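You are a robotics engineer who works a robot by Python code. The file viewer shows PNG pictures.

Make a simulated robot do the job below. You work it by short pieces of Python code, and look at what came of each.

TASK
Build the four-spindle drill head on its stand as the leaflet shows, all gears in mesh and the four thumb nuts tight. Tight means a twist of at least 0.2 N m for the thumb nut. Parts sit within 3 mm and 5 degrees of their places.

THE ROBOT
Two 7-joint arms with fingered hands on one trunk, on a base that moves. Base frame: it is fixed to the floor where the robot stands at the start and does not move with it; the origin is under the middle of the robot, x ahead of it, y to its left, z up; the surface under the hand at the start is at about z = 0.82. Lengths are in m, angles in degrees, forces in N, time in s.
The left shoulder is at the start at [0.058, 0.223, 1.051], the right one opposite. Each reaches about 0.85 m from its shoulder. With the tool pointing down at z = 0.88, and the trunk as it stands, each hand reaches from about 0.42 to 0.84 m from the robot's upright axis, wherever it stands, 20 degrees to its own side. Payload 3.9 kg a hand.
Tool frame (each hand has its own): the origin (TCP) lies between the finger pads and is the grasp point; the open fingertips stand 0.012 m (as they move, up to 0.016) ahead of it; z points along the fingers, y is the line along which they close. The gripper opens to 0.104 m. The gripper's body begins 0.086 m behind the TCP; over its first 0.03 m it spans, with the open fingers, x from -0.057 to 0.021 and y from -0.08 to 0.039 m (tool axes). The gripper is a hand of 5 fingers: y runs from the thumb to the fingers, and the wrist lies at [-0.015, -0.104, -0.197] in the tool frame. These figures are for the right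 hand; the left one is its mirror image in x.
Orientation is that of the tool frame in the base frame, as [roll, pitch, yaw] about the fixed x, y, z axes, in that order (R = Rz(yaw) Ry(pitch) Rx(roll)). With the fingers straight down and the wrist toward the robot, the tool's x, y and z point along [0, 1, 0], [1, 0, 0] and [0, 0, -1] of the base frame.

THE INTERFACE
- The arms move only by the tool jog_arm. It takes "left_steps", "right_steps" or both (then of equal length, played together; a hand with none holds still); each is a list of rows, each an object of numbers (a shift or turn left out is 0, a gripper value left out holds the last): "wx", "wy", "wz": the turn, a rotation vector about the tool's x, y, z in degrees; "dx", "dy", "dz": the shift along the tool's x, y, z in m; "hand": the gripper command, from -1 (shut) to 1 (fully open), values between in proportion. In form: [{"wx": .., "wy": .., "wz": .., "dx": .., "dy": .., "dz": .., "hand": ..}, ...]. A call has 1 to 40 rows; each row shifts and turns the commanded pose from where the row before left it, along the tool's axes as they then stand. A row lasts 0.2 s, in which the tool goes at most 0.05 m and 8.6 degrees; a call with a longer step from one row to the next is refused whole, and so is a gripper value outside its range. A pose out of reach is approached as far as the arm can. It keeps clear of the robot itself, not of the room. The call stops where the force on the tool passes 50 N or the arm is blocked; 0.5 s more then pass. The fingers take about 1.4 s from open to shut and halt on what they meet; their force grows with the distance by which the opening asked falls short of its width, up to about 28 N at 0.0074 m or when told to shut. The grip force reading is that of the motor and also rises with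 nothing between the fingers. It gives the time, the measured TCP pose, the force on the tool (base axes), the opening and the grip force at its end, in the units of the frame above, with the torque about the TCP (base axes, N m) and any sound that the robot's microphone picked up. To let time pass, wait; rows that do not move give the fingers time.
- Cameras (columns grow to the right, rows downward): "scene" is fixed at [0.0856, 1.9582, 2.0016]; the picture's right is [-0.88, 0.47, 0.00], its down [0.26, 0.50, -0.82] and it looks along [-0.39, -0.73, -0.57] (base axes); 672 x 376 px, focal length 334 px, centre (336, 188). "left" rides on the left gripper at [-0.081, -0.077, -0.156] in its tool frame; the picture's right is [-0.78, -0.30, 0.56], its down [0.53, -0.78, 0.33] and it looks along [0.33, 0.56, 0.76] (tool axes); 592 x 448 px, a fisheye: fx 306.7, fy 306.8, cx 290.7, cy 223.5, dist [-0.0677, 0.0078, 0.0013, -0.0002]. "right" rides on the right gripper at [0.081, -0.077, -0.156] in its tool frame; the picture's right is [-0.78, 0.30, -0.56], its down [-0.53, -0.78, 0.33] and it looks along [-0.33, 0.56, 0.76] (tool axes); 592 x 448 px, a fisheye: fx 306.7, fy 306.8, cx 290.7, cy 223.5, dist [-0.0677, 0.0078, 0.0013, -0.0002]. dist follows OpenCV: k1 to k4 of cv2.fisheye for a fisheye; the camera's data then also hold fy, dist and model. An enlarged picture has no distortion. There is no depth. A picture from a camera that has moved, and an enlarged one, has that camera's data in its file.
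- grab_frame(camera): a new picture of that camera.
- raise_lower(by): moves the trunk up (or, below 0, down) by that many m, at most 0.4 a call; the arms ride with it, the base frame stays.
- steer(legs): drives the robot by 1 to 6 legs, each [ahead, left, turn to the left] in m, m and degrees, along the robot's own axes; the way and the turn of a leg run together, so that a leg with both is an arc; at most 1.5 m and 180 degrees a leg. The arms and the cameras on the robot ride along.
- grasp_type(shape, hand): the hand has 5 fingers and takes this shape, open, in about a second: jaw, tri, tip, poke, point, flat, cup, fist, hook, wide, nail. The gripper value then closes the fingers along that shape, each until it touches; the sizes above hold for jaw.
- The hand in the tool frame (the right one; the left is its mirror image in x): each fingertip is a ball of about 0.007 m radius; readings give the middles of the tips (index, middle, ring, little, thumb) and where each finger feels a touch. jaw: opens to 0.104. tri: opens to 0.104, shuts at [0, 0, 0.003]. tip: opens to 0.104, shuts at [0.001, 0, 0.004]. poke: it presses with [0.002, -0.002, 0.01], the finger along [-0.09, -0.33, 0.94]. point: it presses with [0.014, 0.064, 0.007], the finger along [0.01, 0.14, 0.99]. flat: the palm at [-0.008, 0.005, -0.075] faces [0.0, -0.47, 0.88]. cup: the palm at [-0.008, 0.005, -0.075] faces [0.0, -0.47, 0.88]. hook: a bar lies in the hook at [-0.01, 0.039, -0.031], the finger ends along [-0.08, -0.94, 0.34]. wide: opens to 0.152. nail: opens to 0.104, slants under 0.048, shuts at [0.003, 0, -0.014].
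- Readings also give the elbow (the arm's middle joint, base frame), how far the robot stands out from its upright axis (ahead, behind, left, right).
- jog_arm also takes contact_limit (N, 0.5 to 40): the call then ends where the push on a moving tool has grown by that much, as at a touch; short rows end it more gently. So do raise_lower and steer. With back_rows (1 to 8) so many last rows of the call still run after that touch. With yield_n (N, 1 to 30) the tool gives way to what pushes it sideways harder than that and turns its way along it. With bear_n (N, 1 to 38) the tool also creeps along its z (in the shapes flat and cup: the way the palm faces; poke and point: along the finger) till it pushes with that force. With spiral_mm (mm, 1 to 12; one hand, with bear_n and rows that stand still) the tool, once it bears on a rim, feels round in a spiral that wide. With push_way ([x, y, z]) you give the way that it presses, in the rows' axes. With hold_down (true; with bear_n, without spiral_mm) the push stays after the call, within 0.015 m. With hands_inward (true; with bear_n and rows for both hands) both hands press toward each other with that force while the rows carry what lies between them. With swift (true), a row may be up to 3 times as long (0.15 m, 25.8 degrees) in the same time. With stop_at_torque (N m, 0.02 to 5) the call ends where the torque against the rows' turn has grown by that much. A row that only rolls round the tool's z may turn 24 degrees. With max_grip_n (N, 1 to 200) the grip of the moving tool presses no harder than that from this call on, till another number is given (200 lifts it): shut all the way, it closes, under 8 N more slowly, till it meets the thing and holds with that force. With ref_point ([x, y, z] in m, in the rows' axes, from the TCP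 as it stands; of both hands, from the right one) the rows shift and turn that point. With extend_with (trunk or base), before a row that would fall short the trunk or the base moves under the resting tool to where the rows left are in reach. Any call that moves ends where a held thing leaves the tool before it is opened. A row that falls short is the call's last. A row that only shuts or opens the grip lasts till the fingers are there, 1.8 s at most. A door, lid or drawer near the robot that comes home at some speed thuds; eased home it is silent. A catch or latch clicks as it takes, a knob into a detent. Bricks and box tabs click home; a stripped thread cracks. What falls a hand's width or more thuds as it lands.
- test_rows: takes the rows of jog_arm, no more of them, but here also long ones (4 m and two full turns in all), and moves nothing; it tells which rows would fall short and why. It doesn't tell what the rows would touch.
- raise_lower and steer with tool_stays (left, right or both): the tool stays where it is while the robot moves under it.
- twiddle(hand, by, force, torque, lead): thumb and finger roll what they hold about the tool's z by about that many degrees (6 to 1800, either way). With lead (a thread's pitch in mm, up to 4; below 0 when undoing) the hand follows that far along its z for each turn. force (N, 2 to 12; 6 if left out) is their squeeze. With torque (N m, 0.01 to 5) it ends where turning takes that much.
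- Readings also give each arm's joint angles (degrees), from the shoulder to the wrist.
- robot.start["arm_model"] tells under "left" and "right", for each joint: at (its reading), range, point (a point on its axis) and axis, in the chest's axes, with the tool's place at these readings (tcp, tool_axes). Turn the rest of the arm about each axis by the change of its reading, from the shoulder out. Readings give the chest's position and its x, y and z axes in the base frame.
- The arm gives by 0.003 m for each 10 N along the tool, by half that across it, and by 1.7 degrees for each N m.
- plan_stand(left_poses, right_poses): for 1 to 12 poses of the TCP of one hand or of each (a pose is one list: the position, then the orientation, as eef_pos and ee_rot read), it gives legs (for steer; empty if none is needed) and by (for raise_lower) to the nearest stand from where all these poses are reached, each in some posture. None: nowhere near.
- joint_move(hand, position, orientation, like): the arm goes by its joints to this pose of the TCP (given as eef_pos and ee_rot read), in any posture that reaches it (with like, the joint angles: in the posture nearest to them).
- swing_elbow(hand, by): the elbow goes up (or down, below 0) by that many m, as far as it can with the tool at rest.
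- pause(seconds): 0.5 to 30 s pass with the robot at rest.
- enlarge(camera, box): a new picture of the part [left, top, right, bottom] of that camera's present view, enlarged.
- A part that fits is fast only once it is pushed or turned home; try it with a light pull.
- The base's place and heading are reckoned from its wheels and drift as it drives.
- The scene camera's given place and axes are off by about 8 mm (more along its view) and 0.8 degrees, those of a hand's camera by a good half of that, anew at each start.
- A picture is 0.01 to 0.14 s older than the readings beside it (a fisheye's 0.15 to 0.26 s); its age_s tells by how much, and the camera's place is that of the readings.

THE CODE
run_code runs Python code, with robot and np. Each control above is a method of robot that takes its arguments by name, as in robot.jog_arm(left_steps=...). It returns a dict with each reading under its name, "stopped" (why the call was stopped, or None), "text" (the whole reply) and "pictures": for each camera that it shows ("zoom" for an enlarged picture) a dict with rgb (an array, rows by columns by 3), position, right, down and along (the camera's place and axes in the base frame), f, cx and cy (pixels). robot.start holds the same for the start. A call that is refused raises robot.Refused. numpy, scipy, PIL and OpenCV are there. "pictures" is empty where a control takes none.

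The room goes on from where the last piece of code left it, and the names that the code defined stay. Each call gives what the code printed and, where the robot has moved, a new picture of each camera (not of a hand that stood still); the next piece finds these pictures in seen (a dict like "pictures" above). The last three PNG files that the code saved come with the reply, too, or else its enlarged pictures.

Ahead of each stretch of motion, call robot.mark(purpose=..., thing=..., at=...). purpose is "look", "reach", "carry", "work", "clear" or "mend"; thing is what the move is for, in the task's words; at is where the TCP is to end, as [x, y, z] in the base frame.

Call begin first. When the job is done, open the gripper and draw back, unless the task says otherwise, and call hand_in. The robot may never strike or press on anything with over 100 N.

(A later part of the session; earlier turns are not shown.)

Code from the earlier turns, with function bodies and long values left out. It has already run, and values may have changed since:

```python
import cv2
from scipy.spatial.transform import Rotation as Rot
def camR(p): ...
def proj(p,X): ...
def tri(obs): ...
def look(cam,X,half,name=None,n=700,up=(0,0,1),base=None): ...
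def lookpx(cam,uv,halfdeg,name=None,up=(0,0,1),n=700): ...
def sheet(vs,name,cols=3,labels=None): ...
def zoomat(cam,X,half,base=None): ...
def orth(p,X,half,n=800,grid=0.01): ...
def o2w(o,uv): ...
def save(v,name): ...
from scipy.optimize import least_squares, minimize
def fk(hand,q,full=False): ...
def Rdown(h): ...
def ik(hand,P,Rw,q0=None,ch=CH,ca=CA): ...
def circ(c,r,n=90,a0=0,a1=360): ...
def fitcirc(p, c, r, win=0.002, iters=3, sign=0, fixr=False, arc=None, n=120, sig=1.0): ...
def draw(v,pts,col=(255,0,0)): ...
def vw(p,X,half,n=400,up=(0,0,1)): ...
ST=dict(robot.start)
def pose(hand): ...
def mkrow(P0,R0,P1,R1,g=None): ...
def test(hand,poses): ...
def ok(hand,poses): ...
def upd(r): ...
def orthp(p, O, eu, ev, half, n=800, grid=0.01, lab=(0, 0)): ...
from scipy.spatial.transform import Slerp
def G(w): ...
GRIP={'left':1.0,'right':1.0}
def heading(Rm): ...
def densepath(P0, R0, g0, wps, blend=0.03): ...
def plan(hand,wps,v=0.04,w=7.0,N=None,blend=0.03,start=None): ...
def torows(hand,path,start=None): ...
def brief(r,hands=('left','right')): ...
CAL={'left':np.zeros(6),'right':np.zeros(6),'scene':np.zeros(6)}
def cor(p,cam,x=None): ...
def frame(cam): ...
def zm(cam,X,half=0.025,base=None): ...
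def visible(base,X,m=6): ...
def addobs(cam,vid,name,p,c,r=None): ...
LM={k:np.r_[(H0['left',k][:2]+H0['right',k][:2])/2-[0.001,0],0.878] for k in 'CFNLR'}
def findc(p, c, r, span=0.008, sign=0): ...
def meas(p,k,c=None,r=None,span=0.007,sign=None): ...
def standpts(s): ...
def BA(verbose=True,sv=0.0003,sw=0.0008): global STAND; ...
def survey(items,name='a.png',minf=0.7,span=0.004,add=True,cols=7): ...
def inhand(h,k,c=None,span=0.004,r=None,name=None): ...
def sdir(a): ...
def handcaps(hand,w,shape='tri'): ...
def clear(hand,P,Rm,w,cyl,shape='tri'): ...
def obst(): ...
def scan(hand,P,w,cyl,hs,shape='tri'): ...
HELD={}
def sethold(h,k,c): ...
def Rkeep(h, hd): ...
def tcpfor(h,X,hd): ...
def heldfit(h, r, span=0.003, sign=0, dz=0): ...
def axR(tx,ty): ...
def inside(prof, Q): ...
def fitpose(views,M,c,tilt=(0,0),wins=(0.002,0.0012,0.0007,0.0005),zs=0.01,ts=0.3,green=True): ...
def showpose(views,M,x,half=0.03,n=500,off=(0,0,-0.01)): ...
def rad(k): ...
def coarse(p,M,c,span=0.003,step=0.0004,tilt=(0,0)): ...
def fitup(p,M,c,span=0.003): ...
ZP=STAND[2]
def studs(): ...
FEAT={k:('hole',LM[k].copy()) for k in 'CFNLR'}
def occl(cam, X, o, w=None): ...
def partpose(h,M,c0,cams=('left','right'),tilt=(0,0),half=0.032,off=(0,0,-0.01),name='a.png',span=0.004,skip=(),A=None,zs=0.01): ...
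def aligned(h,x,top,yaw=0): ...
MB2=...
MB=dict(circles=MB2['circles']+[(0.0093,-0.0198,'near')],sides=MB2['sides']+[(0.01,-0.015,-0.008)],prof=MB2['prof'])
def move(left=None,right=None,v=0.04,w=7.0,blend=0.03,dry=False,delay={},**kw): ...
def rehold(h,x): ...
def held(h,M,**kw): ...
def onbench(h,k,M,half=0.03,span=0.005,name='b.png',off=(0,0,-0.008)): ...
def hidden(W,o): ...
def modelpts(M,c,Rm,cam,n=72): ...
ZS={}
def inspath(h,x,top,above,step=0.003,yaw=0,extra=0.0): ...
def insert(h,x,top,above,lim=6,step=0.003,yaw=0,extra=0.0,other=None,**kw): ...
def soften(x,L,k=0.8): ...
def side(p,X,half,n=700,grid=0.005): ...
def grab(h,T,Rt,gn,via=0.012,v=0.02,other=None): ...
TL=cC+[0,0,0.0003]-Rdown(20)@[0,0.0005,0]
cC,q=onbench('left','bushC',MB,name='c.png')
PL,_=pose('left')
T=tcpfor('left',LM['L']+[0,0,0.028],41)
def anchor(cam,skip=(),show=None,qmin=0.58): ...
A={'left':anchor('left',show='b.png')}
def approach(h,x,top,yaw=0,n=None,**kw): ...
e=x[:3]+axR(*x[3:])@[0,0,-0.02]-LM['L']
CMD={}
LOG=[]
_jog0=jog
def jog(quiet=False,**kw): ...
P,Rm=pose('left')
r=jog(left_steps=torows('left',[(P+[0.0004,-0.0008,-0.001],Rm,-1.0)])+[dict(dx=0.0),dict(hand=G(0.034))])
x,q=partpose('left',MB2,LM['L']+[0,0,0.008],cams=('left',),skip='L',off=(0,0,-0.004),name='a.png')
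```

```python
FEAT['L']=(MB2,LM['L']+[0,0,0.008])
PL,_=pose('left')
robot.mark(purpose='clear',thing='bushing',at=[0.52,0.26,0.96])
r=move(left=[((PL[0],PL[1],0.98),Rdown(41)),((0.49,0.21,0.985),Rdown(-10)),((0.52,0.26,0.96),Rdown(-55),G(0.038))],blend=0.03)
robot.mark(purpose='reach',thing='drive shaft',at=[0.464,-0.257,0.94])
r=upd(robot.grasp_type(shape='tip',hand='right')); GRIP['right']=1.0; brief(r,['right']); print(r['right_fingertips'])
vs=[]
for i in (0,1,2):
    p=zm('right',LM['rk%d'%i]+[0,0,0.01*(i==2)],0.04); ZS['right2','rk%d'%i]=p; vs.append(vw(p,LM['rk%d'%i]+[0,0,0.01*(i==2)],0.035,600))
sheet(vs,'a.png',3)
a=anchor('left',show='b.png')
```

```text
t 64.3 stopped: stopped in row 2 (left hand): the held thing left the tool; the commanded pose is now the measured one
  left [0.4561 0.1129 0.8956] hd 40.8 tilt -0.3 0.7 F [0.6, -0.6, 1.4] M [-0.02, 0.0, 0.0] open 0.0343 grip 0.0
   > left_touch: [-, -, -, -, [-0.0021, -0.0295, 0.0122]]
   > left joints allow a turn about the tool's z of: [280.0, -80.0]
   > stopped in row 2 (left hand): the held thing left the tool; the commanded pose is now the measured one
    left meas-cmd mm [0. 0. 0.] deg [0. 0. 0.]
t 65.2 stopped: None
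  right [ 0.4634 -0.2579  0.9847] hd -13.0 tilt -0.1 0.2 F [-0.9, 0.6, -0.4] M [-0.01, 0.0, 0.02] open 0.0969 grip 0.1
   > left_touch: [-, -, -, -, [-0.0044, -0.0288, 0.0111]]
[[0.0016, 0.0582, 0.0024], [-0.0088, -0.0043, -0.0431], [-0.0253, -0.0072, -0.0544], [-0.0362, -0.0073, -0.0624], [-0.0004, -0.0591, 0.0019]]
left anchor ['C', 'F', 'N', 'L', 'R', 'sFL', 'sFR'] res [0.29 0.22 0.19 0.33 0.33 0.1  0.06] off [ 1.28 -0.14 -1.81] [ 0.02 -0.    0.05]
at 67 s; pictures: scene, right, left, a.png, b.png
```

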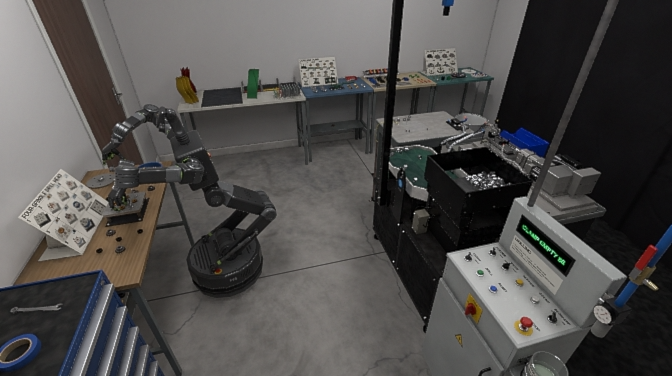

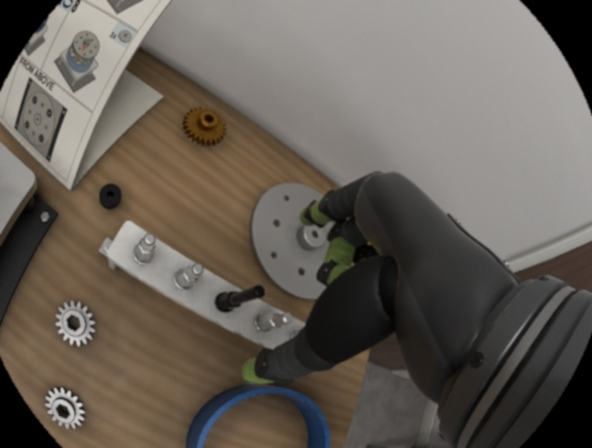

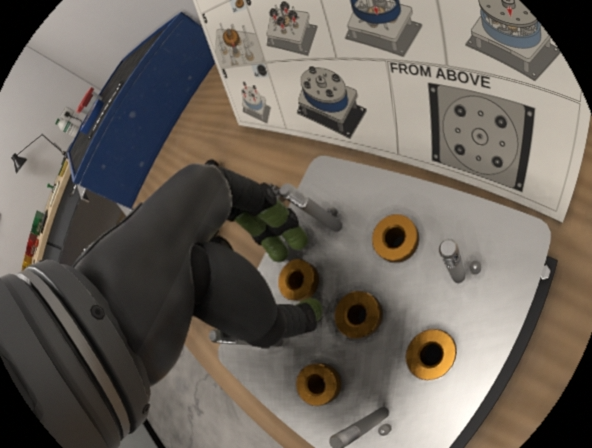

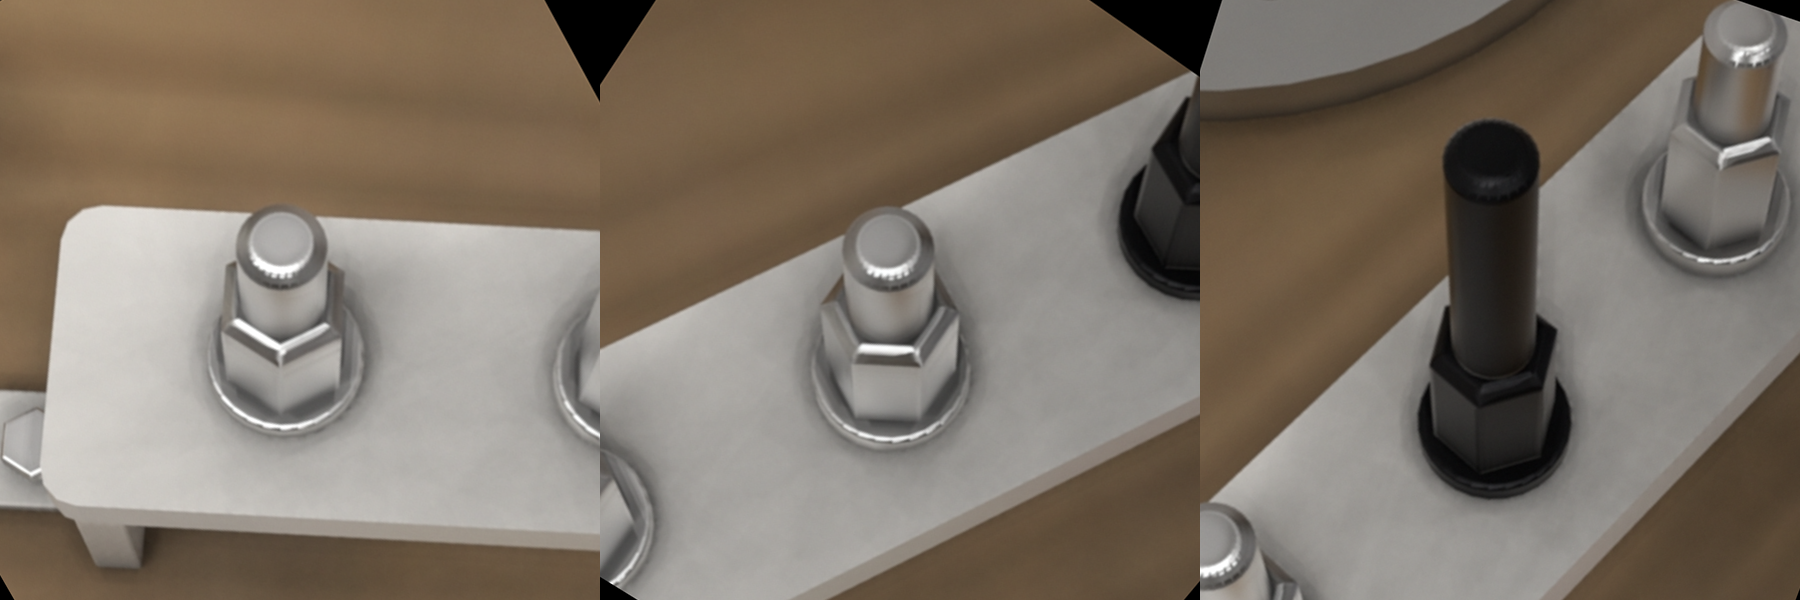

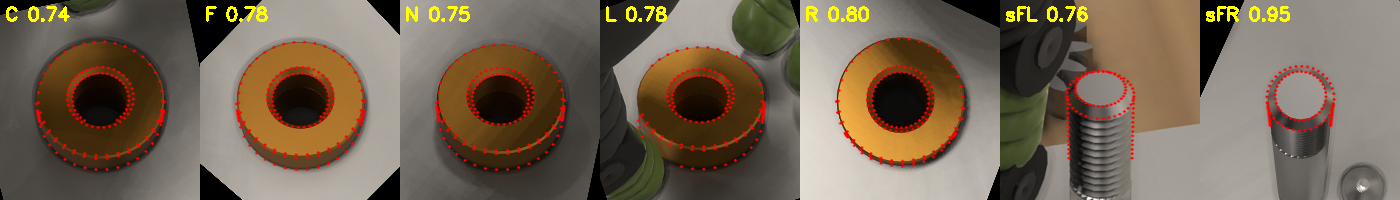

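```python
def shaftM(top,low,rc=0.0095,withlow=True):
    zc=-top  # underside of collar
    M=dict(circles=[(0.0034,0),(0.005,-0.0015),(rc,zc+0.0024),(rc-0.0003,zc+0.0002,'near')],sides=[(0.005,zc+0.029,-0.0015)],
      prof=[(-0.0015,0,-1,-1,0.005,0.0034),(zc+0.027,-0.0015,-1,-1,0.005,0.005),(zc+0.003,zc+0.027,-1,-1,0.0079,0.0079),(zc,zc+0.003,-1,-1,rc-0.0002,rc-0.0004),(zc-low,zc,-1,-1,0.006,0.006)])
    if withlow: M['sides'].append((0.006,zc-low+0.002,zc-0.001)); M['circles'].append((0.006,zc-low+0.0015,'near'))
    return M
MSP0=shaftM(0.047,0.04,withlow=False); MD0=shaftM(0.073,0.025,withlow=False)
tiles=[]
for k,M,z0,views in [('rk0',MSP0,0.921,[cor(ZS['right2','rk0'],'right'),cor(ZS['left','rk0'],'left')]),('rk1',MSP0,0.921,[cor(ZS['right2','rk1'],'right'),cor(ZS['left','rk1'],'left')]),('rk2',MD0,0.947,[cor(ZS['right2','rk2'],'right'),cor(ZS['right','rk2'],'right')])]:
    obs=[]
    for p in views:
        c=coarse(p,M,np.r_[LM[k][:2],z0],0.004); x,q=fitpose([p],M,c,zs=1e-6,ts=1e-5); obs.append((p,proj(p,x[:3]))); print(k,x[:3],q)
        tiles+=showpose([p],M,x,0.04,450,(0,0,-0.03))
    print(tri(obs))
sheet(tiles,'a.png',3)
```

```text
rk0 [ 0.4837 -0.169   0.921 ] 0.7333333333333333
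rk0 [ 0.4833 -0.1691  0.921 ] 0.8093385214007782
(array([ 0.4835, -0.1691,  0.921 ]), [np.float64(0.0002032994665915348), np.float64(0.00020329946659156933)])
rk1 [ 0.4744 -0.2129  0.921 ] 0.5627376425855514
rk1 [ 0.4735 -0.212   0.921 ] 0.765625
(array([ 0.4744, -0.2132,  0.9201]), [np.float64(0.0002502918558445588), np.float64(0.0002502918558444635)])
rk2 [ 0.4638 -0.2548  0.947 ] 0.6876971608832808
rk2 [ 0.465  -0.2547  0.947 ] 0.799163179916318
(array([ 0.4642, -0.2549,  0.9472]), [np.float64(0.00046325416510819076), np.float64(0.0004632541651081192)])
at 67 s; pictures: a.png
```

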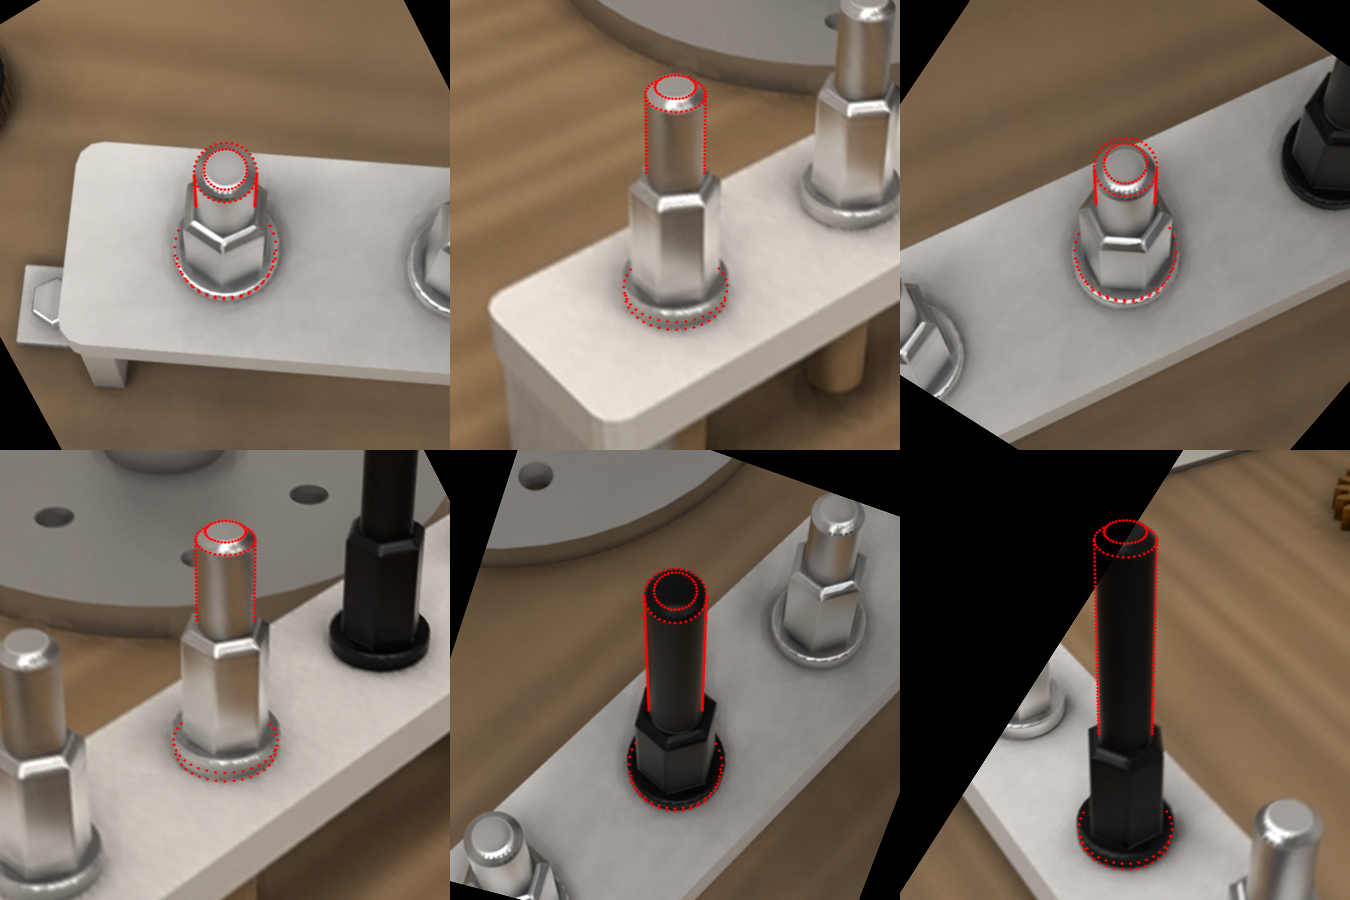

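```python
MSP0=shaftM(0.047,0.04,0.0098,False); MD0=shaftM(0.073,0.025,0.0098,False)
LM['rk2']=np.array([0.4641,-0.2549,0.9472]); LM['rk0']=np.array([0.4835,-0.1691,0.921]); LM['rk1']=np.array([0.474,-0.2125,0.921])
LM['rk3']=LM['rk2']*[1,1,0]+[-0.0097,-0.0429,0.921]; LM['rk4']=LM['rk2']*[1,1,0]+[-0.0194,-0.0858,0.921]
PL,_=pose('left'); TR=LM['rk2']+[0,0,-0.009]-Rdown(-13)@[0.0006,0,0]
robot.mark(purpose='reach',thing='drive shaft',at=TR.tolist())
r=move(left=[((PL[0]-0.002,PL[1]+0.002,0.98),Rdown(41)),((0.49,0.21,0.985),Rdown(-10)),((0.52,0.26,0.96),Rdown(-55),G(0.038))],
       right=[(TR+[0,0,0.025],Rdown(-13),G(0.028)),(TR,)],blend=0.03)
print(r['right_fingertips'])
def shaftin(h,k,M,name='a.png',span=0.004):
    p=zm(h,LM[k]+[0,0,-0.025],0.045); c=coarse(p,M,LM[k],span); x,q=fitpose([p],M,c,zs=1e-6,ts=0.01); P,Rm=pose(h)
    g=x[:3]+axR(*x[3:])@[0,0,P[2]-0.003-x[2]]
    print(k,x[:3],np.degrees(x[3:]),'q %.2f'%q,'axis in tool mm',Rm.T@(g-P)*1000); sheet(showpose([p],M,x,0.045,700,(0,0,-0.025)),name,1); return x,Rm.T@(g-P)
x,t=shaftin('right','rk2',MD0)
a=anchor('left',show='b.png')
```

```text
t 72.3 stopped: None
  left [0.5176 0.2589 0.9597] hd -54.7 tilt 0.0 -0.2 F [-0.9, 0.0, 0.1] M [0.01, 0.0, 0.02] open 0.0342 grip 0.0
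  right [ 0.4643 -0.2538  0.9394] hd -13.0 tilt -0.1 0.1 F [-0.1, -0.3, -0.5] M [0.01, -0.04, -0.01] open 0.0271 grip 0.1
   > left joints allow a turn about the tool's z of: [140.0, -200.0]
   > right joints allow a turn about the tool's z of: [300.0, -50.0]
    left meas-cmd mm [-2.8 -1.3 -0.1] deg [-0.1  0.2  0.3]
    right meas-cmd mm [0.3 1.7 1.2] deg [ 0.1 -0.1 -0. ]
[[0.0017, 0.0193, 0.004], [-0.0096, -0.0041, -0.0468], [-0.0253, -0.0072, -0.0544], [-0.0372, -0.0085, -0.0619], [0.0002, -0.022, 0.0035]]
rk2 [ 0.4648 -0.2566  0.9472] [0.6039 0.4311] q 0.74 axis in tool mm [-2.5379  1.0573  2.9965]
left anchor ['C', 'F', 'N', 'L', 'R', 'sFL', 'sNL'] res [0.28 0.24 0.21 0.27 0.4  0.12 0.13] off [ 0.62  2.16 -0.35] [0.06 0.02 0.07]
at 72 s; pictures: scene, right, left, a.png, b.png
```

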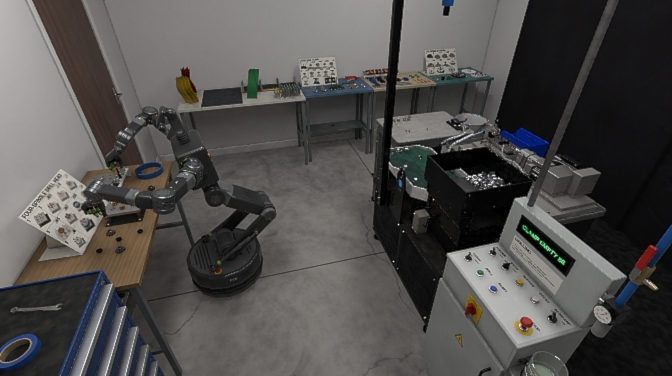

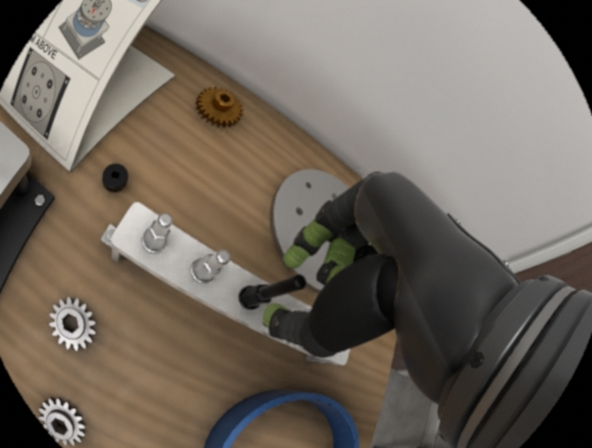

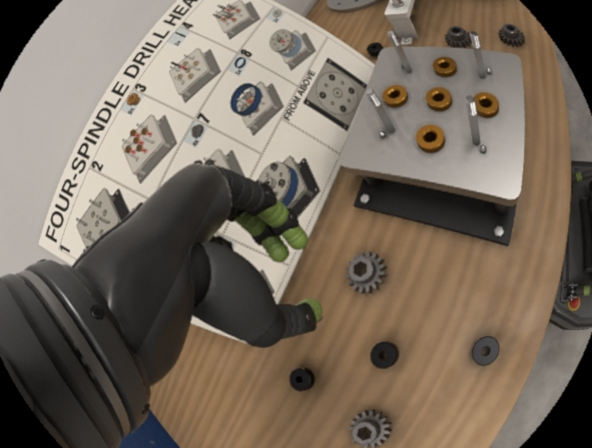

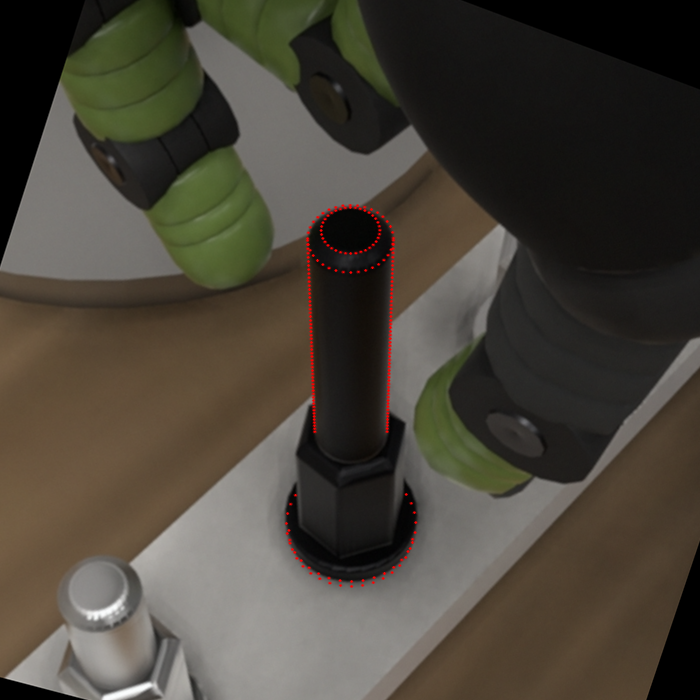

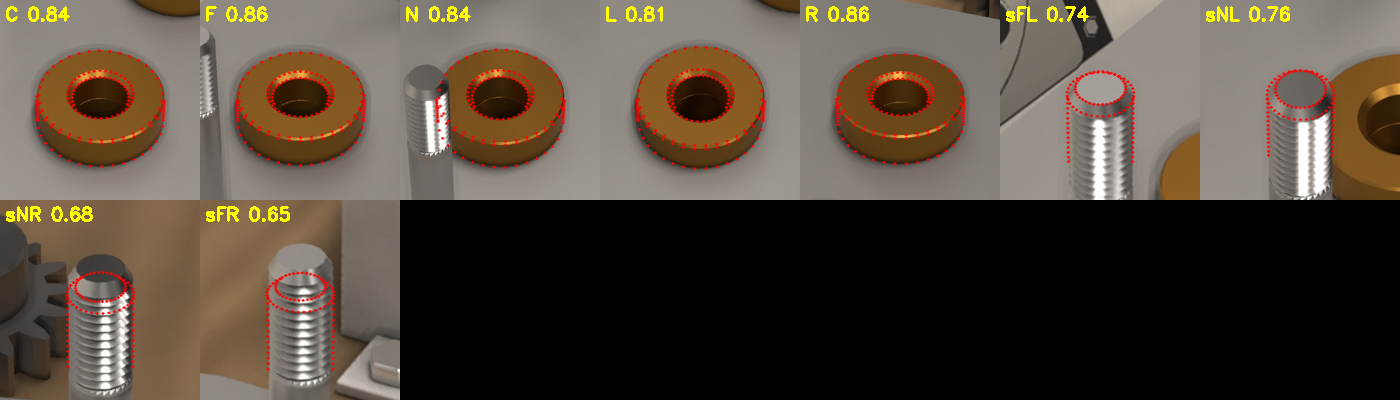

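```python
def drawtips(v,h,idx=(0,4)):
    P,Rm=pose(h); tips=P+np.array(ST[h+'_fingertips'])@Rm.T
    for t in tips[list(idx)]:
        a=(t-v['position']); a/=np.linalg.norm(a); e1=np.cross(a,[0,0,1]); e1/=np.linalg.norm(e1); e2=np.cross(a,e1); an=np.radians(np.arange(0,360,10))
        draw(v,t+0.007*(np.outer(np.cos(an),e1)+np.outer(np.sin(an),e2)),(0,255,255))
P,Rm=pose('right'); p=zm('right',P-[0,0,0.015],0.05); v=vw(p,P-[0,0,0.015],0.045,800); drawtips(v,'right'); save(v,'a.png')
for k in ['rk0','rk1']: shaftin('right',k,MSP0,'b.png')
o=survey({'right':['nutD']},'c.png',add=False)
x2,q=fitpose([p],MD0,x[:3],zs=0.01,ts=0.01); print(x2)
```

```text
rk0 [ 0.4841 -0.1701  0.921 ] [-0.4456 -2.1163] q 0.86 axis in tool mm [86.0213 -0.0943  3.161 ]
rk1 [ 0.4745 -0.2133  0.921 ] [-1.584  -1.6271] q 0.87 axis in tool mm [42.081   0.2965  3.0861]
right nutD [ 0.5441 -0.1146  0.8363] d mm [-0.3883  0.9114] 12.91 0.75 True
[ 0.4661 -0.2589  0.9437  0.0235  0.0144]
at 72 s; pictures: a.png, b.png, c.png
```

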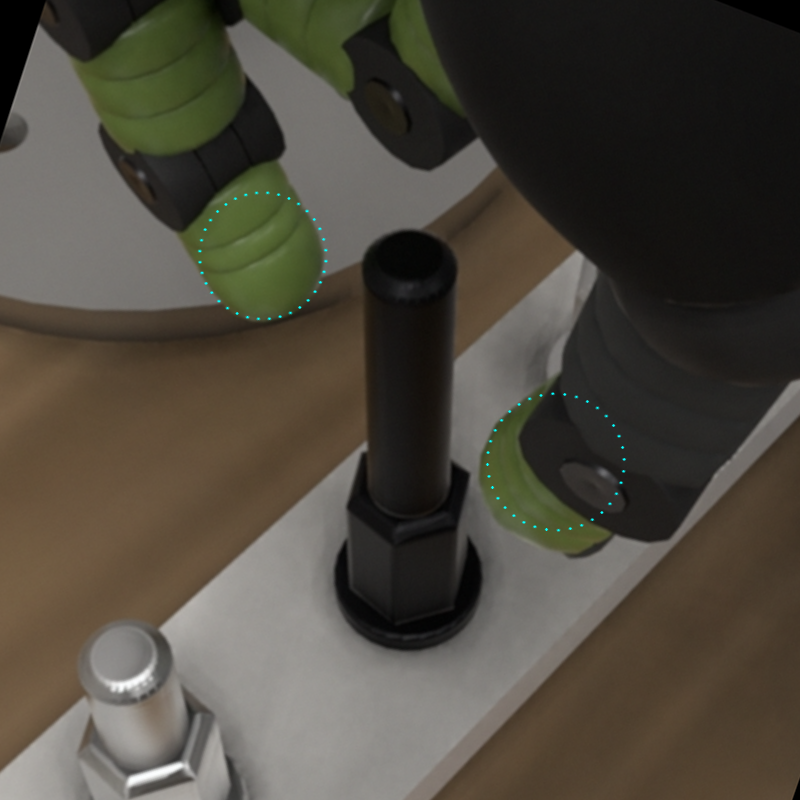

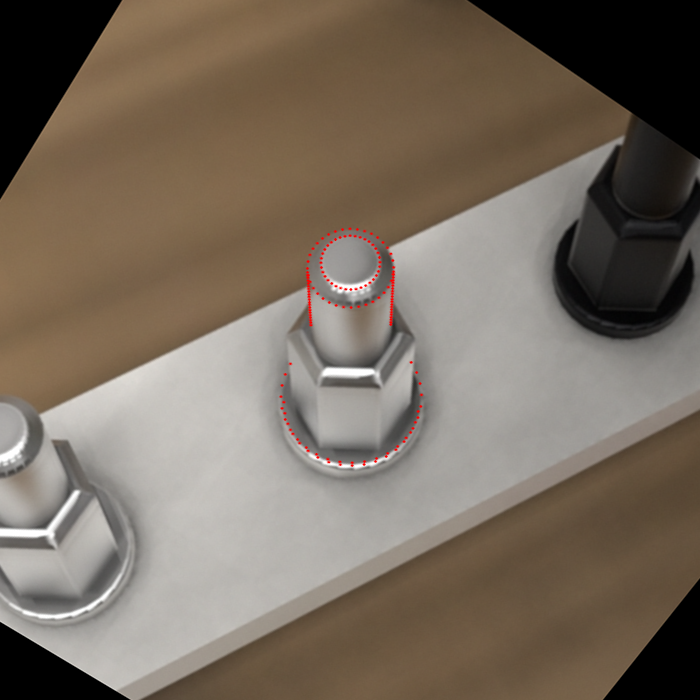

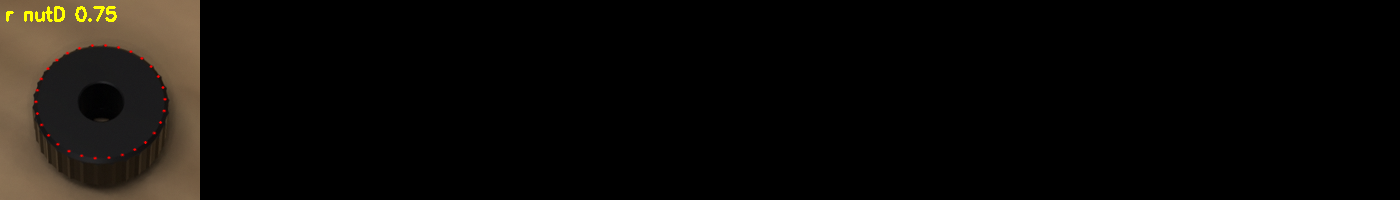

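```python
robot.mark(purpose='reach',thing='drive shaft',at=[0.465,-0.257,0.938])
r=jog(right_steps=[dict(dx=-0.0031,dy=0.0018,dz=0.0005),dict(dx=0.0),dict(hand=-1.0)],max_grip_n=15); print(r['right_fingertips'])
x,t=shaftin('right','rk2',MD0)
cyl=obst(); 
scan('right',LM['C']+[0,0,0.072],0.024,cyl,range(-60,61,10),'tip')
cyl['drive']=(*LM['C'][:2],0.005,ZP+0.081)
for k in 'FNLR':
    c2=dict(cyl); c2.update({j:(*LM[j][:2],0.005,ZP+0.055) for j in 'FNLR' if j!=k}); print(k); scan('right',LM[k]+[0,0,0.048],0.022,c2,range(-60,61,10),'tip')
```

```text
t 74.5 stopped: None
  right [ 0.4646 -0.2573  0.9383] hd -13.0 tilt -0.1 0.1 F [-0.6, 0.4, -0.5] M [-0.03, -0.03, 0.02] open 0.0041 grip 15.1
   > left_mean force: [-0.16, 0.23, 0.03]
   > right_mean force: [-0.09, 0.07, 0.09]
   > right_touch: [[-0.0003, 0.0042, 0.004], -, -, -, [-0.0014, -0.0053, 0.0028]]
   > right joints allow a turn about the tool's z of: [300.0, -50.0]
    right meas-cmd mm [-0.4  1.6  0.6] deg [ 0.1 -0.1 -0. ]
[[0.001, 0.0078, 0.0045], [-0.0095, -0.0043, -0.0522], [-0.025, -0.007, -0.0602], [-0.0355, -0.0078, -0.0664], [0.0004, -0.0107, 0.0031]]
rk2 [ 0.4628 -0.2568  0.9472] [ 0.9293 -0.4565] q 0.71 axis in tool mm [ 0.3241 -1.8633  2.9954]
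right -60:19 -50:21 -40:24 -30:28 -20:30 -10:30 0:26 10:22 20:20 30:19 40:21 50:24 60:28
F
right -60:2 -50:5 -40:6 -30:2 -20:-1 -10:-1 0:0 10:4 20:10 30:14 40:9 50:5 60:2
N
right -60:2 -50:1 -40:3 -30:-4 -20:-11 -10:-6 0:2 10:4 20:-0 30:-3 40:-1 50:-5 60:-6
L
right -60:-3 -50:-1 -40:-5 -30:-6 -20:-6 -10:-0 0:1 10:3 20:1 30:2 40:5 50:6 60:2
R
right -60:14 -50:9 -40:5 -30:2 -20:-3 -10:-7 0:-3 10:2 20:3 30:2 40:1 50:3 60:-4
at 75 s; pictures: scene, right, a.png
```

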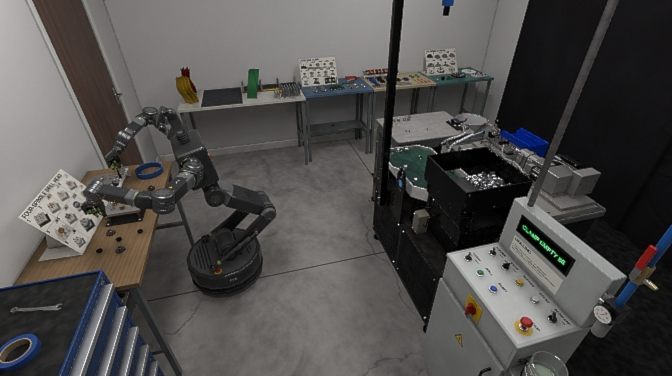

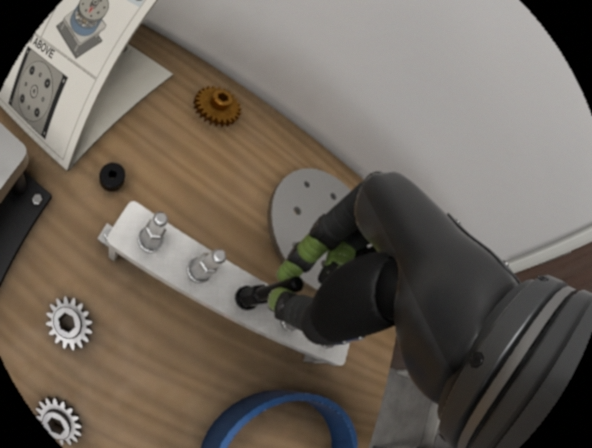

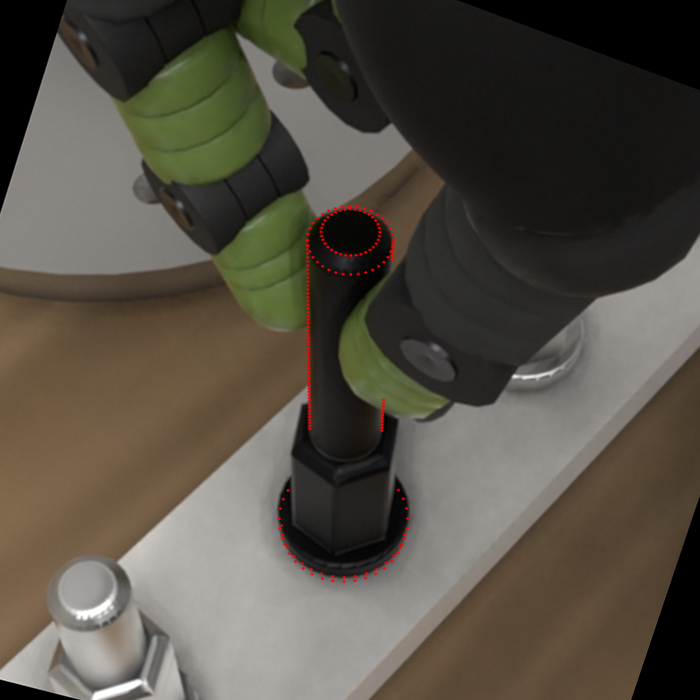

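```python
P,Rm=pose('right'); HELD['right']=dict(k='drive'); HELD['right'].update(t=Rm.T@(x[:3]-P),Rg=Rm.copy(),hd=heading(Rm))
T=tcpfor('right',LM['C']+[0,0,0.008+0.073+0.042],0); PR=P
robot.mark(purpose='carry',thing='drive shaft',at=T.tolist())
r=move(right=[(PR+[0,0,0.085],),((0.455,-0.12,1.06),Rkeep('right',-5)),((T[0],T[1],1.055),Rkeep('right',0)),(T,)],blend=0.03)
P,Rm=pose('right'); c0=P+Rm@HELD['right']['t']; A={c:anchor(c) for c in ('left','right')}
vs=[side(cor(zm(c,c0-[0,0,0.06],0.075),c,A[c]),c0-[0,0,0.06],0.07,800) for c in ('left','right')]; sheet(vs,'a.png',2); print(c0)
```

```text
t 78.6 stopped: None
  right [0.4435 0.0674 0.9983] hd -0.1 tilt -0.1 0.0 F [-1.1, 0.1, -0.6] M [0.0, -0.02, 0.01] open 0.0039 grip 15.1
   > right_touch: [[0.0001, 0.0041, 0.0043], -, -, -, [-0.0005, -0.0059, 0.0021]]
   > right joints allow a turn about the tool's z of: [80.0, -70.0]
    right meas-cmd mm [0.8 2.  1.1] deg [-0.  -0.1 -0.1]
left anchor ['C', 'F', 'N', 'L', 'R', 'sFL', 'sNL', 'sFR'] res [0.34 0.27 0.12 0.28 0.27 0.09 0.11 0.03] off [-0.07  1.68  0.38] [0.02 0.03 0.06]
right anchor ['C', 'F', 'N', 'L', 'R', 'sFL', 'sNL', 'sNR', 'sFR'] res [0.34 0.21 0.19 0.24 0.44 0.09 0.04 0.07 0.08] off [-0.4  -1.89  0.59] [-0.03  0.02  0.01]
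[0.4416 0.0675 1.0072]
at 79 s; pictures: scene, right, a.png
```

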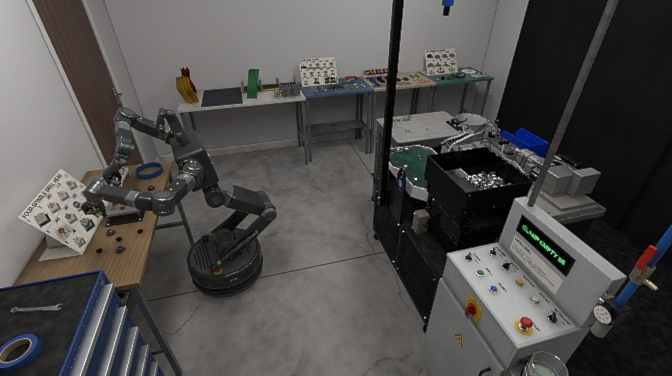

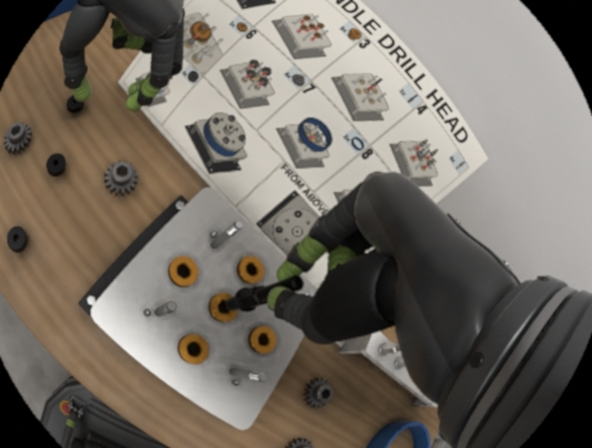

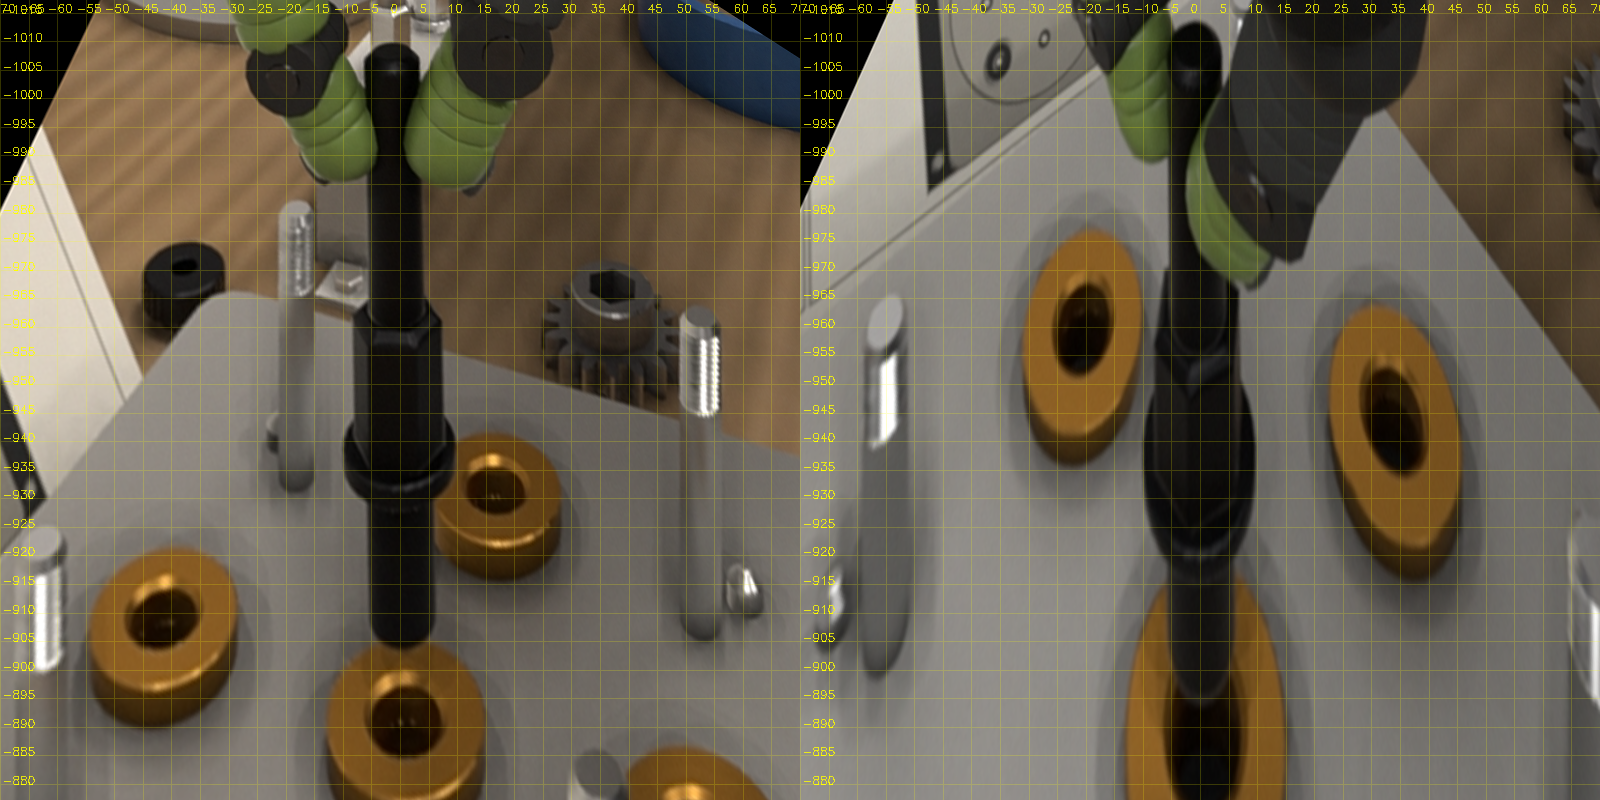

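```python
MD=shaftM(0.073,0.026,0.0098)
x,q=held('right',MD,A=A,half=0.062,off=(0,0,-0.05),zs=0.002)
print('tip - bore',(x[:3]+axR(*x[3:])@[0,0,-0.099]-FEAT['C'][1])*1000)
for k in 'CFNLR':
    ps=[cor(zm(c,FEAT[k][1],0.022),c,A[c]) for c in ('left','right')]
    y,q=fitpose(ps,MB2,FEAT[k][1],wins=(0.0008,0.0005,0.0004),zs=0.002,ts=1e-5); print(k,(y[:3]-LM[k])*1000,round(q,2))
    FEAT[k]=(MB2,np.r_[y[:2],ZP+0.008])
```

```text
own view [0.4456 0.0647 1.0034] [1.2724 2.129 ] 0.83
both     [0.4433 0.067  1.0077] [0.491  1.2604] 0.76
tip - bore [ 0.8072  0.7858 16.6868]
C [0.3448 0.0521 7.9145] 0.84
F [-0.0892  0.2333  7.9433] 0.89
N [-0.0972  0.1328  8.0385] 0.81
L [0.245  0.096  7.9672] 0.88
R [-0.1206 -0.5376  7.7717] 0.85
at 79 s; pictures: a.png
```

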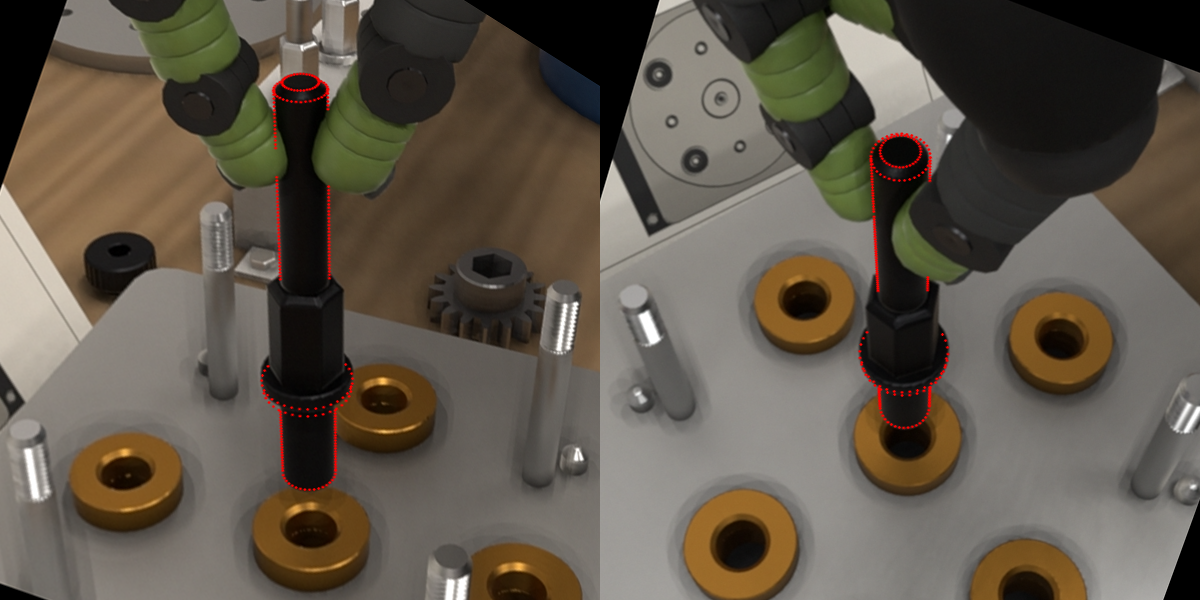

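```python
top=FEAT['C'][1]+[0,0,0.073]
robot.mark(purpose='carry',thing='drive shaft',at=(top-[0,0,0.009]).tolist())
r=insert('right',soften(x,0.099,0.8),top,0.032,lim=5,step=0.005,extra=0.001)
MDs=shaftM(0.073,0.026,0.0098,False)
A={c:anchor(c,skip=['C']) for c in ('left','right')}
x,q=held('right',MDs,A=A,half=0.055,off=(0,0,-0.04),zs=0.002); print('top - seat',(x[:3]-top)*1000)
```

```text
t 80.9 stopped: None
  right [0.4404 0.0653 0.9532] hd 0.0 tilt -0.8 -0.5 F [1.2, 1.0, 0.8] M [-0.03, 0.03, -0.01] open 0.0039 grip 15.2
   > right_touch: [[-0.0001, 0.0043, 0.0036], -, -, -, [0.0004, -0.0053, 0.0033]]
   > right joints allow a turn about the tool's z of: [90.0, -70.0]
    right meas-cmd mm [-0.2 -0.  -0.3] deg [-0.1  0.2  0. ]
  left to go mm [-1.0607 -1.9806 -2.443 ]
left anchor ['F', 'N', 'L', 'R', 'sFL', 'sNL'] res [0.06 0.03 0.09 0.21 0.08 0.08] off [-0.28  1.73  0.24] [-0.    0.02  0.05]
right anchor ['F', 'N', 'L', 'sFL', 'sNL', 'sNR'] res [0.02 0.01 0.13 0.1  0.02 0.04] off [ 2.83 -0.97 -1.95] [-0.   -0.03 -0.02]
own view [0.442  0.063  0.9629] [ 0.7619 -0.3568] 0.67
both     [0.4401 0.0648 0.9656] [1.5062 0.1957] 0.7
top - seat [-0.5186 -2.3421  0.5682]
at 81 s; pictures: scene, right, a.png
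```

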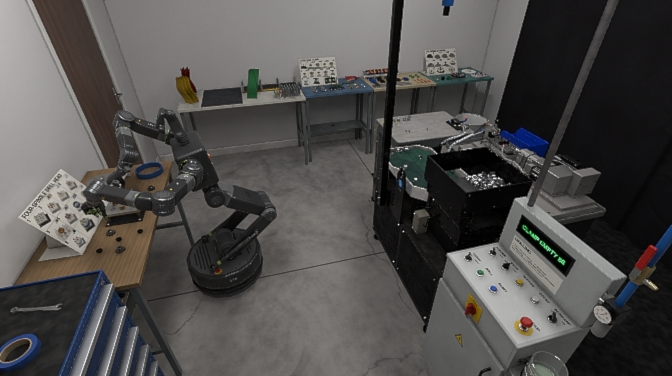

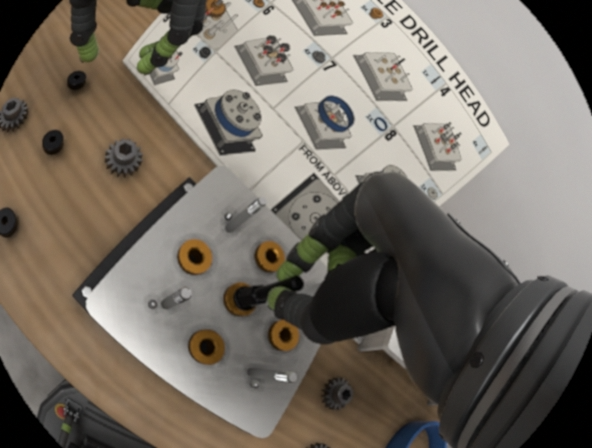

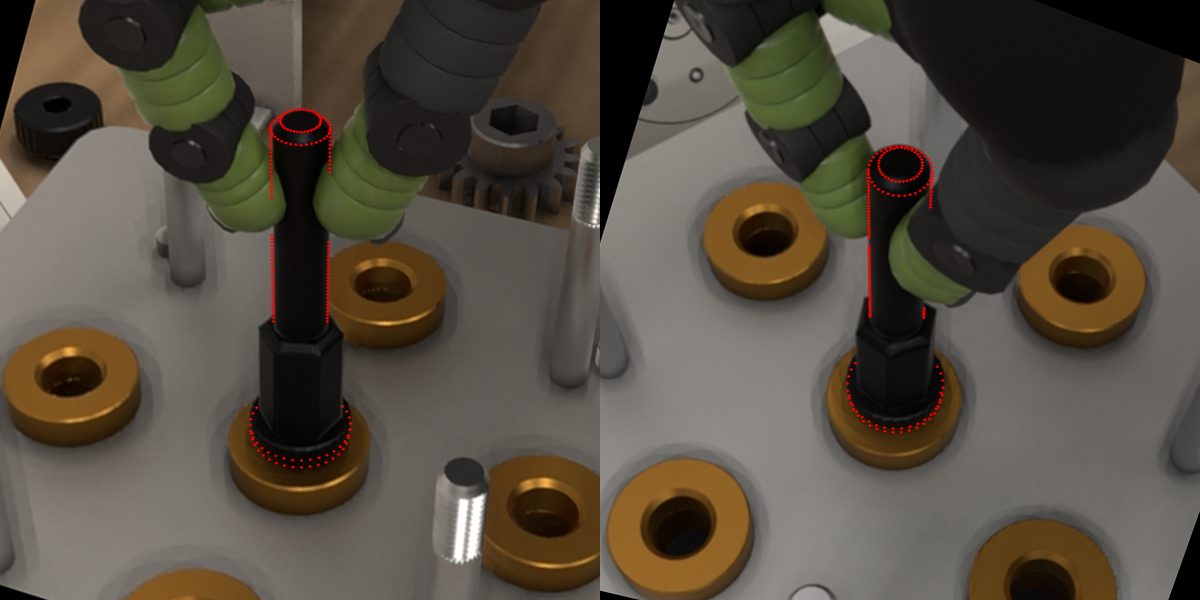

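```python
def truepose(h,a):
    b=frame(h); q=cor(b,h,a); P,Rm=pose(h); Rd=camR(q).T@camR(b)
    return q['position']+Rd@(P-b['position']),Rd@Rm
Pt,Rt=truepose('right',A['right']); print('true-cmd',(Pt-CMD['right'][0])*1000)
def capsview(cam,h,a,Pt,Rt,half=0.07,n=900,off=(0,0,0.03)):
    p=cor(zm(cam,Pt+off,half*1.25),cam,a); v=vw(p,Pt+off,half,n); tips=np.array(ST[h+'_fingertips']); w=tips[0,1]-tips[4,1]-0.014
    pts,rs=handcaps(h,max(w,0.002),'tri' if ST[h+'_shape']=='tri' else 'tip'); W=Pt+(pts+[0,(tips[0,1]+tips[4,1])/2,0])@Rt.T; uv=proj(v,W)
    for i in range(len(W)):
        if i%8 in (0,7): cv2.circle(v['rgb'],tuple(int(t) for t in uv[i]),int(rs[i]*v['f']/np.linalg.norm(W[i]-v['position'])),(0,255,255),1,cv2.LINE_AA)
    return v
v=capsview('left','right',A['left'],Pt,Rt,0.06,900,(0,0,0.02)); v2=capsview('right','right',A['right'],Pt,Rt,0.06,900,(0,0,0.02)); sheet([v,v2],'a.png',2)
v=look('scene',Pt+[0,0,0.03],0.08,'b.png',n=800)
```

```text
true-cmd [ 0.2885 -1.0942  3.1418]
at 81 s; pictures: a.png, b.png
```

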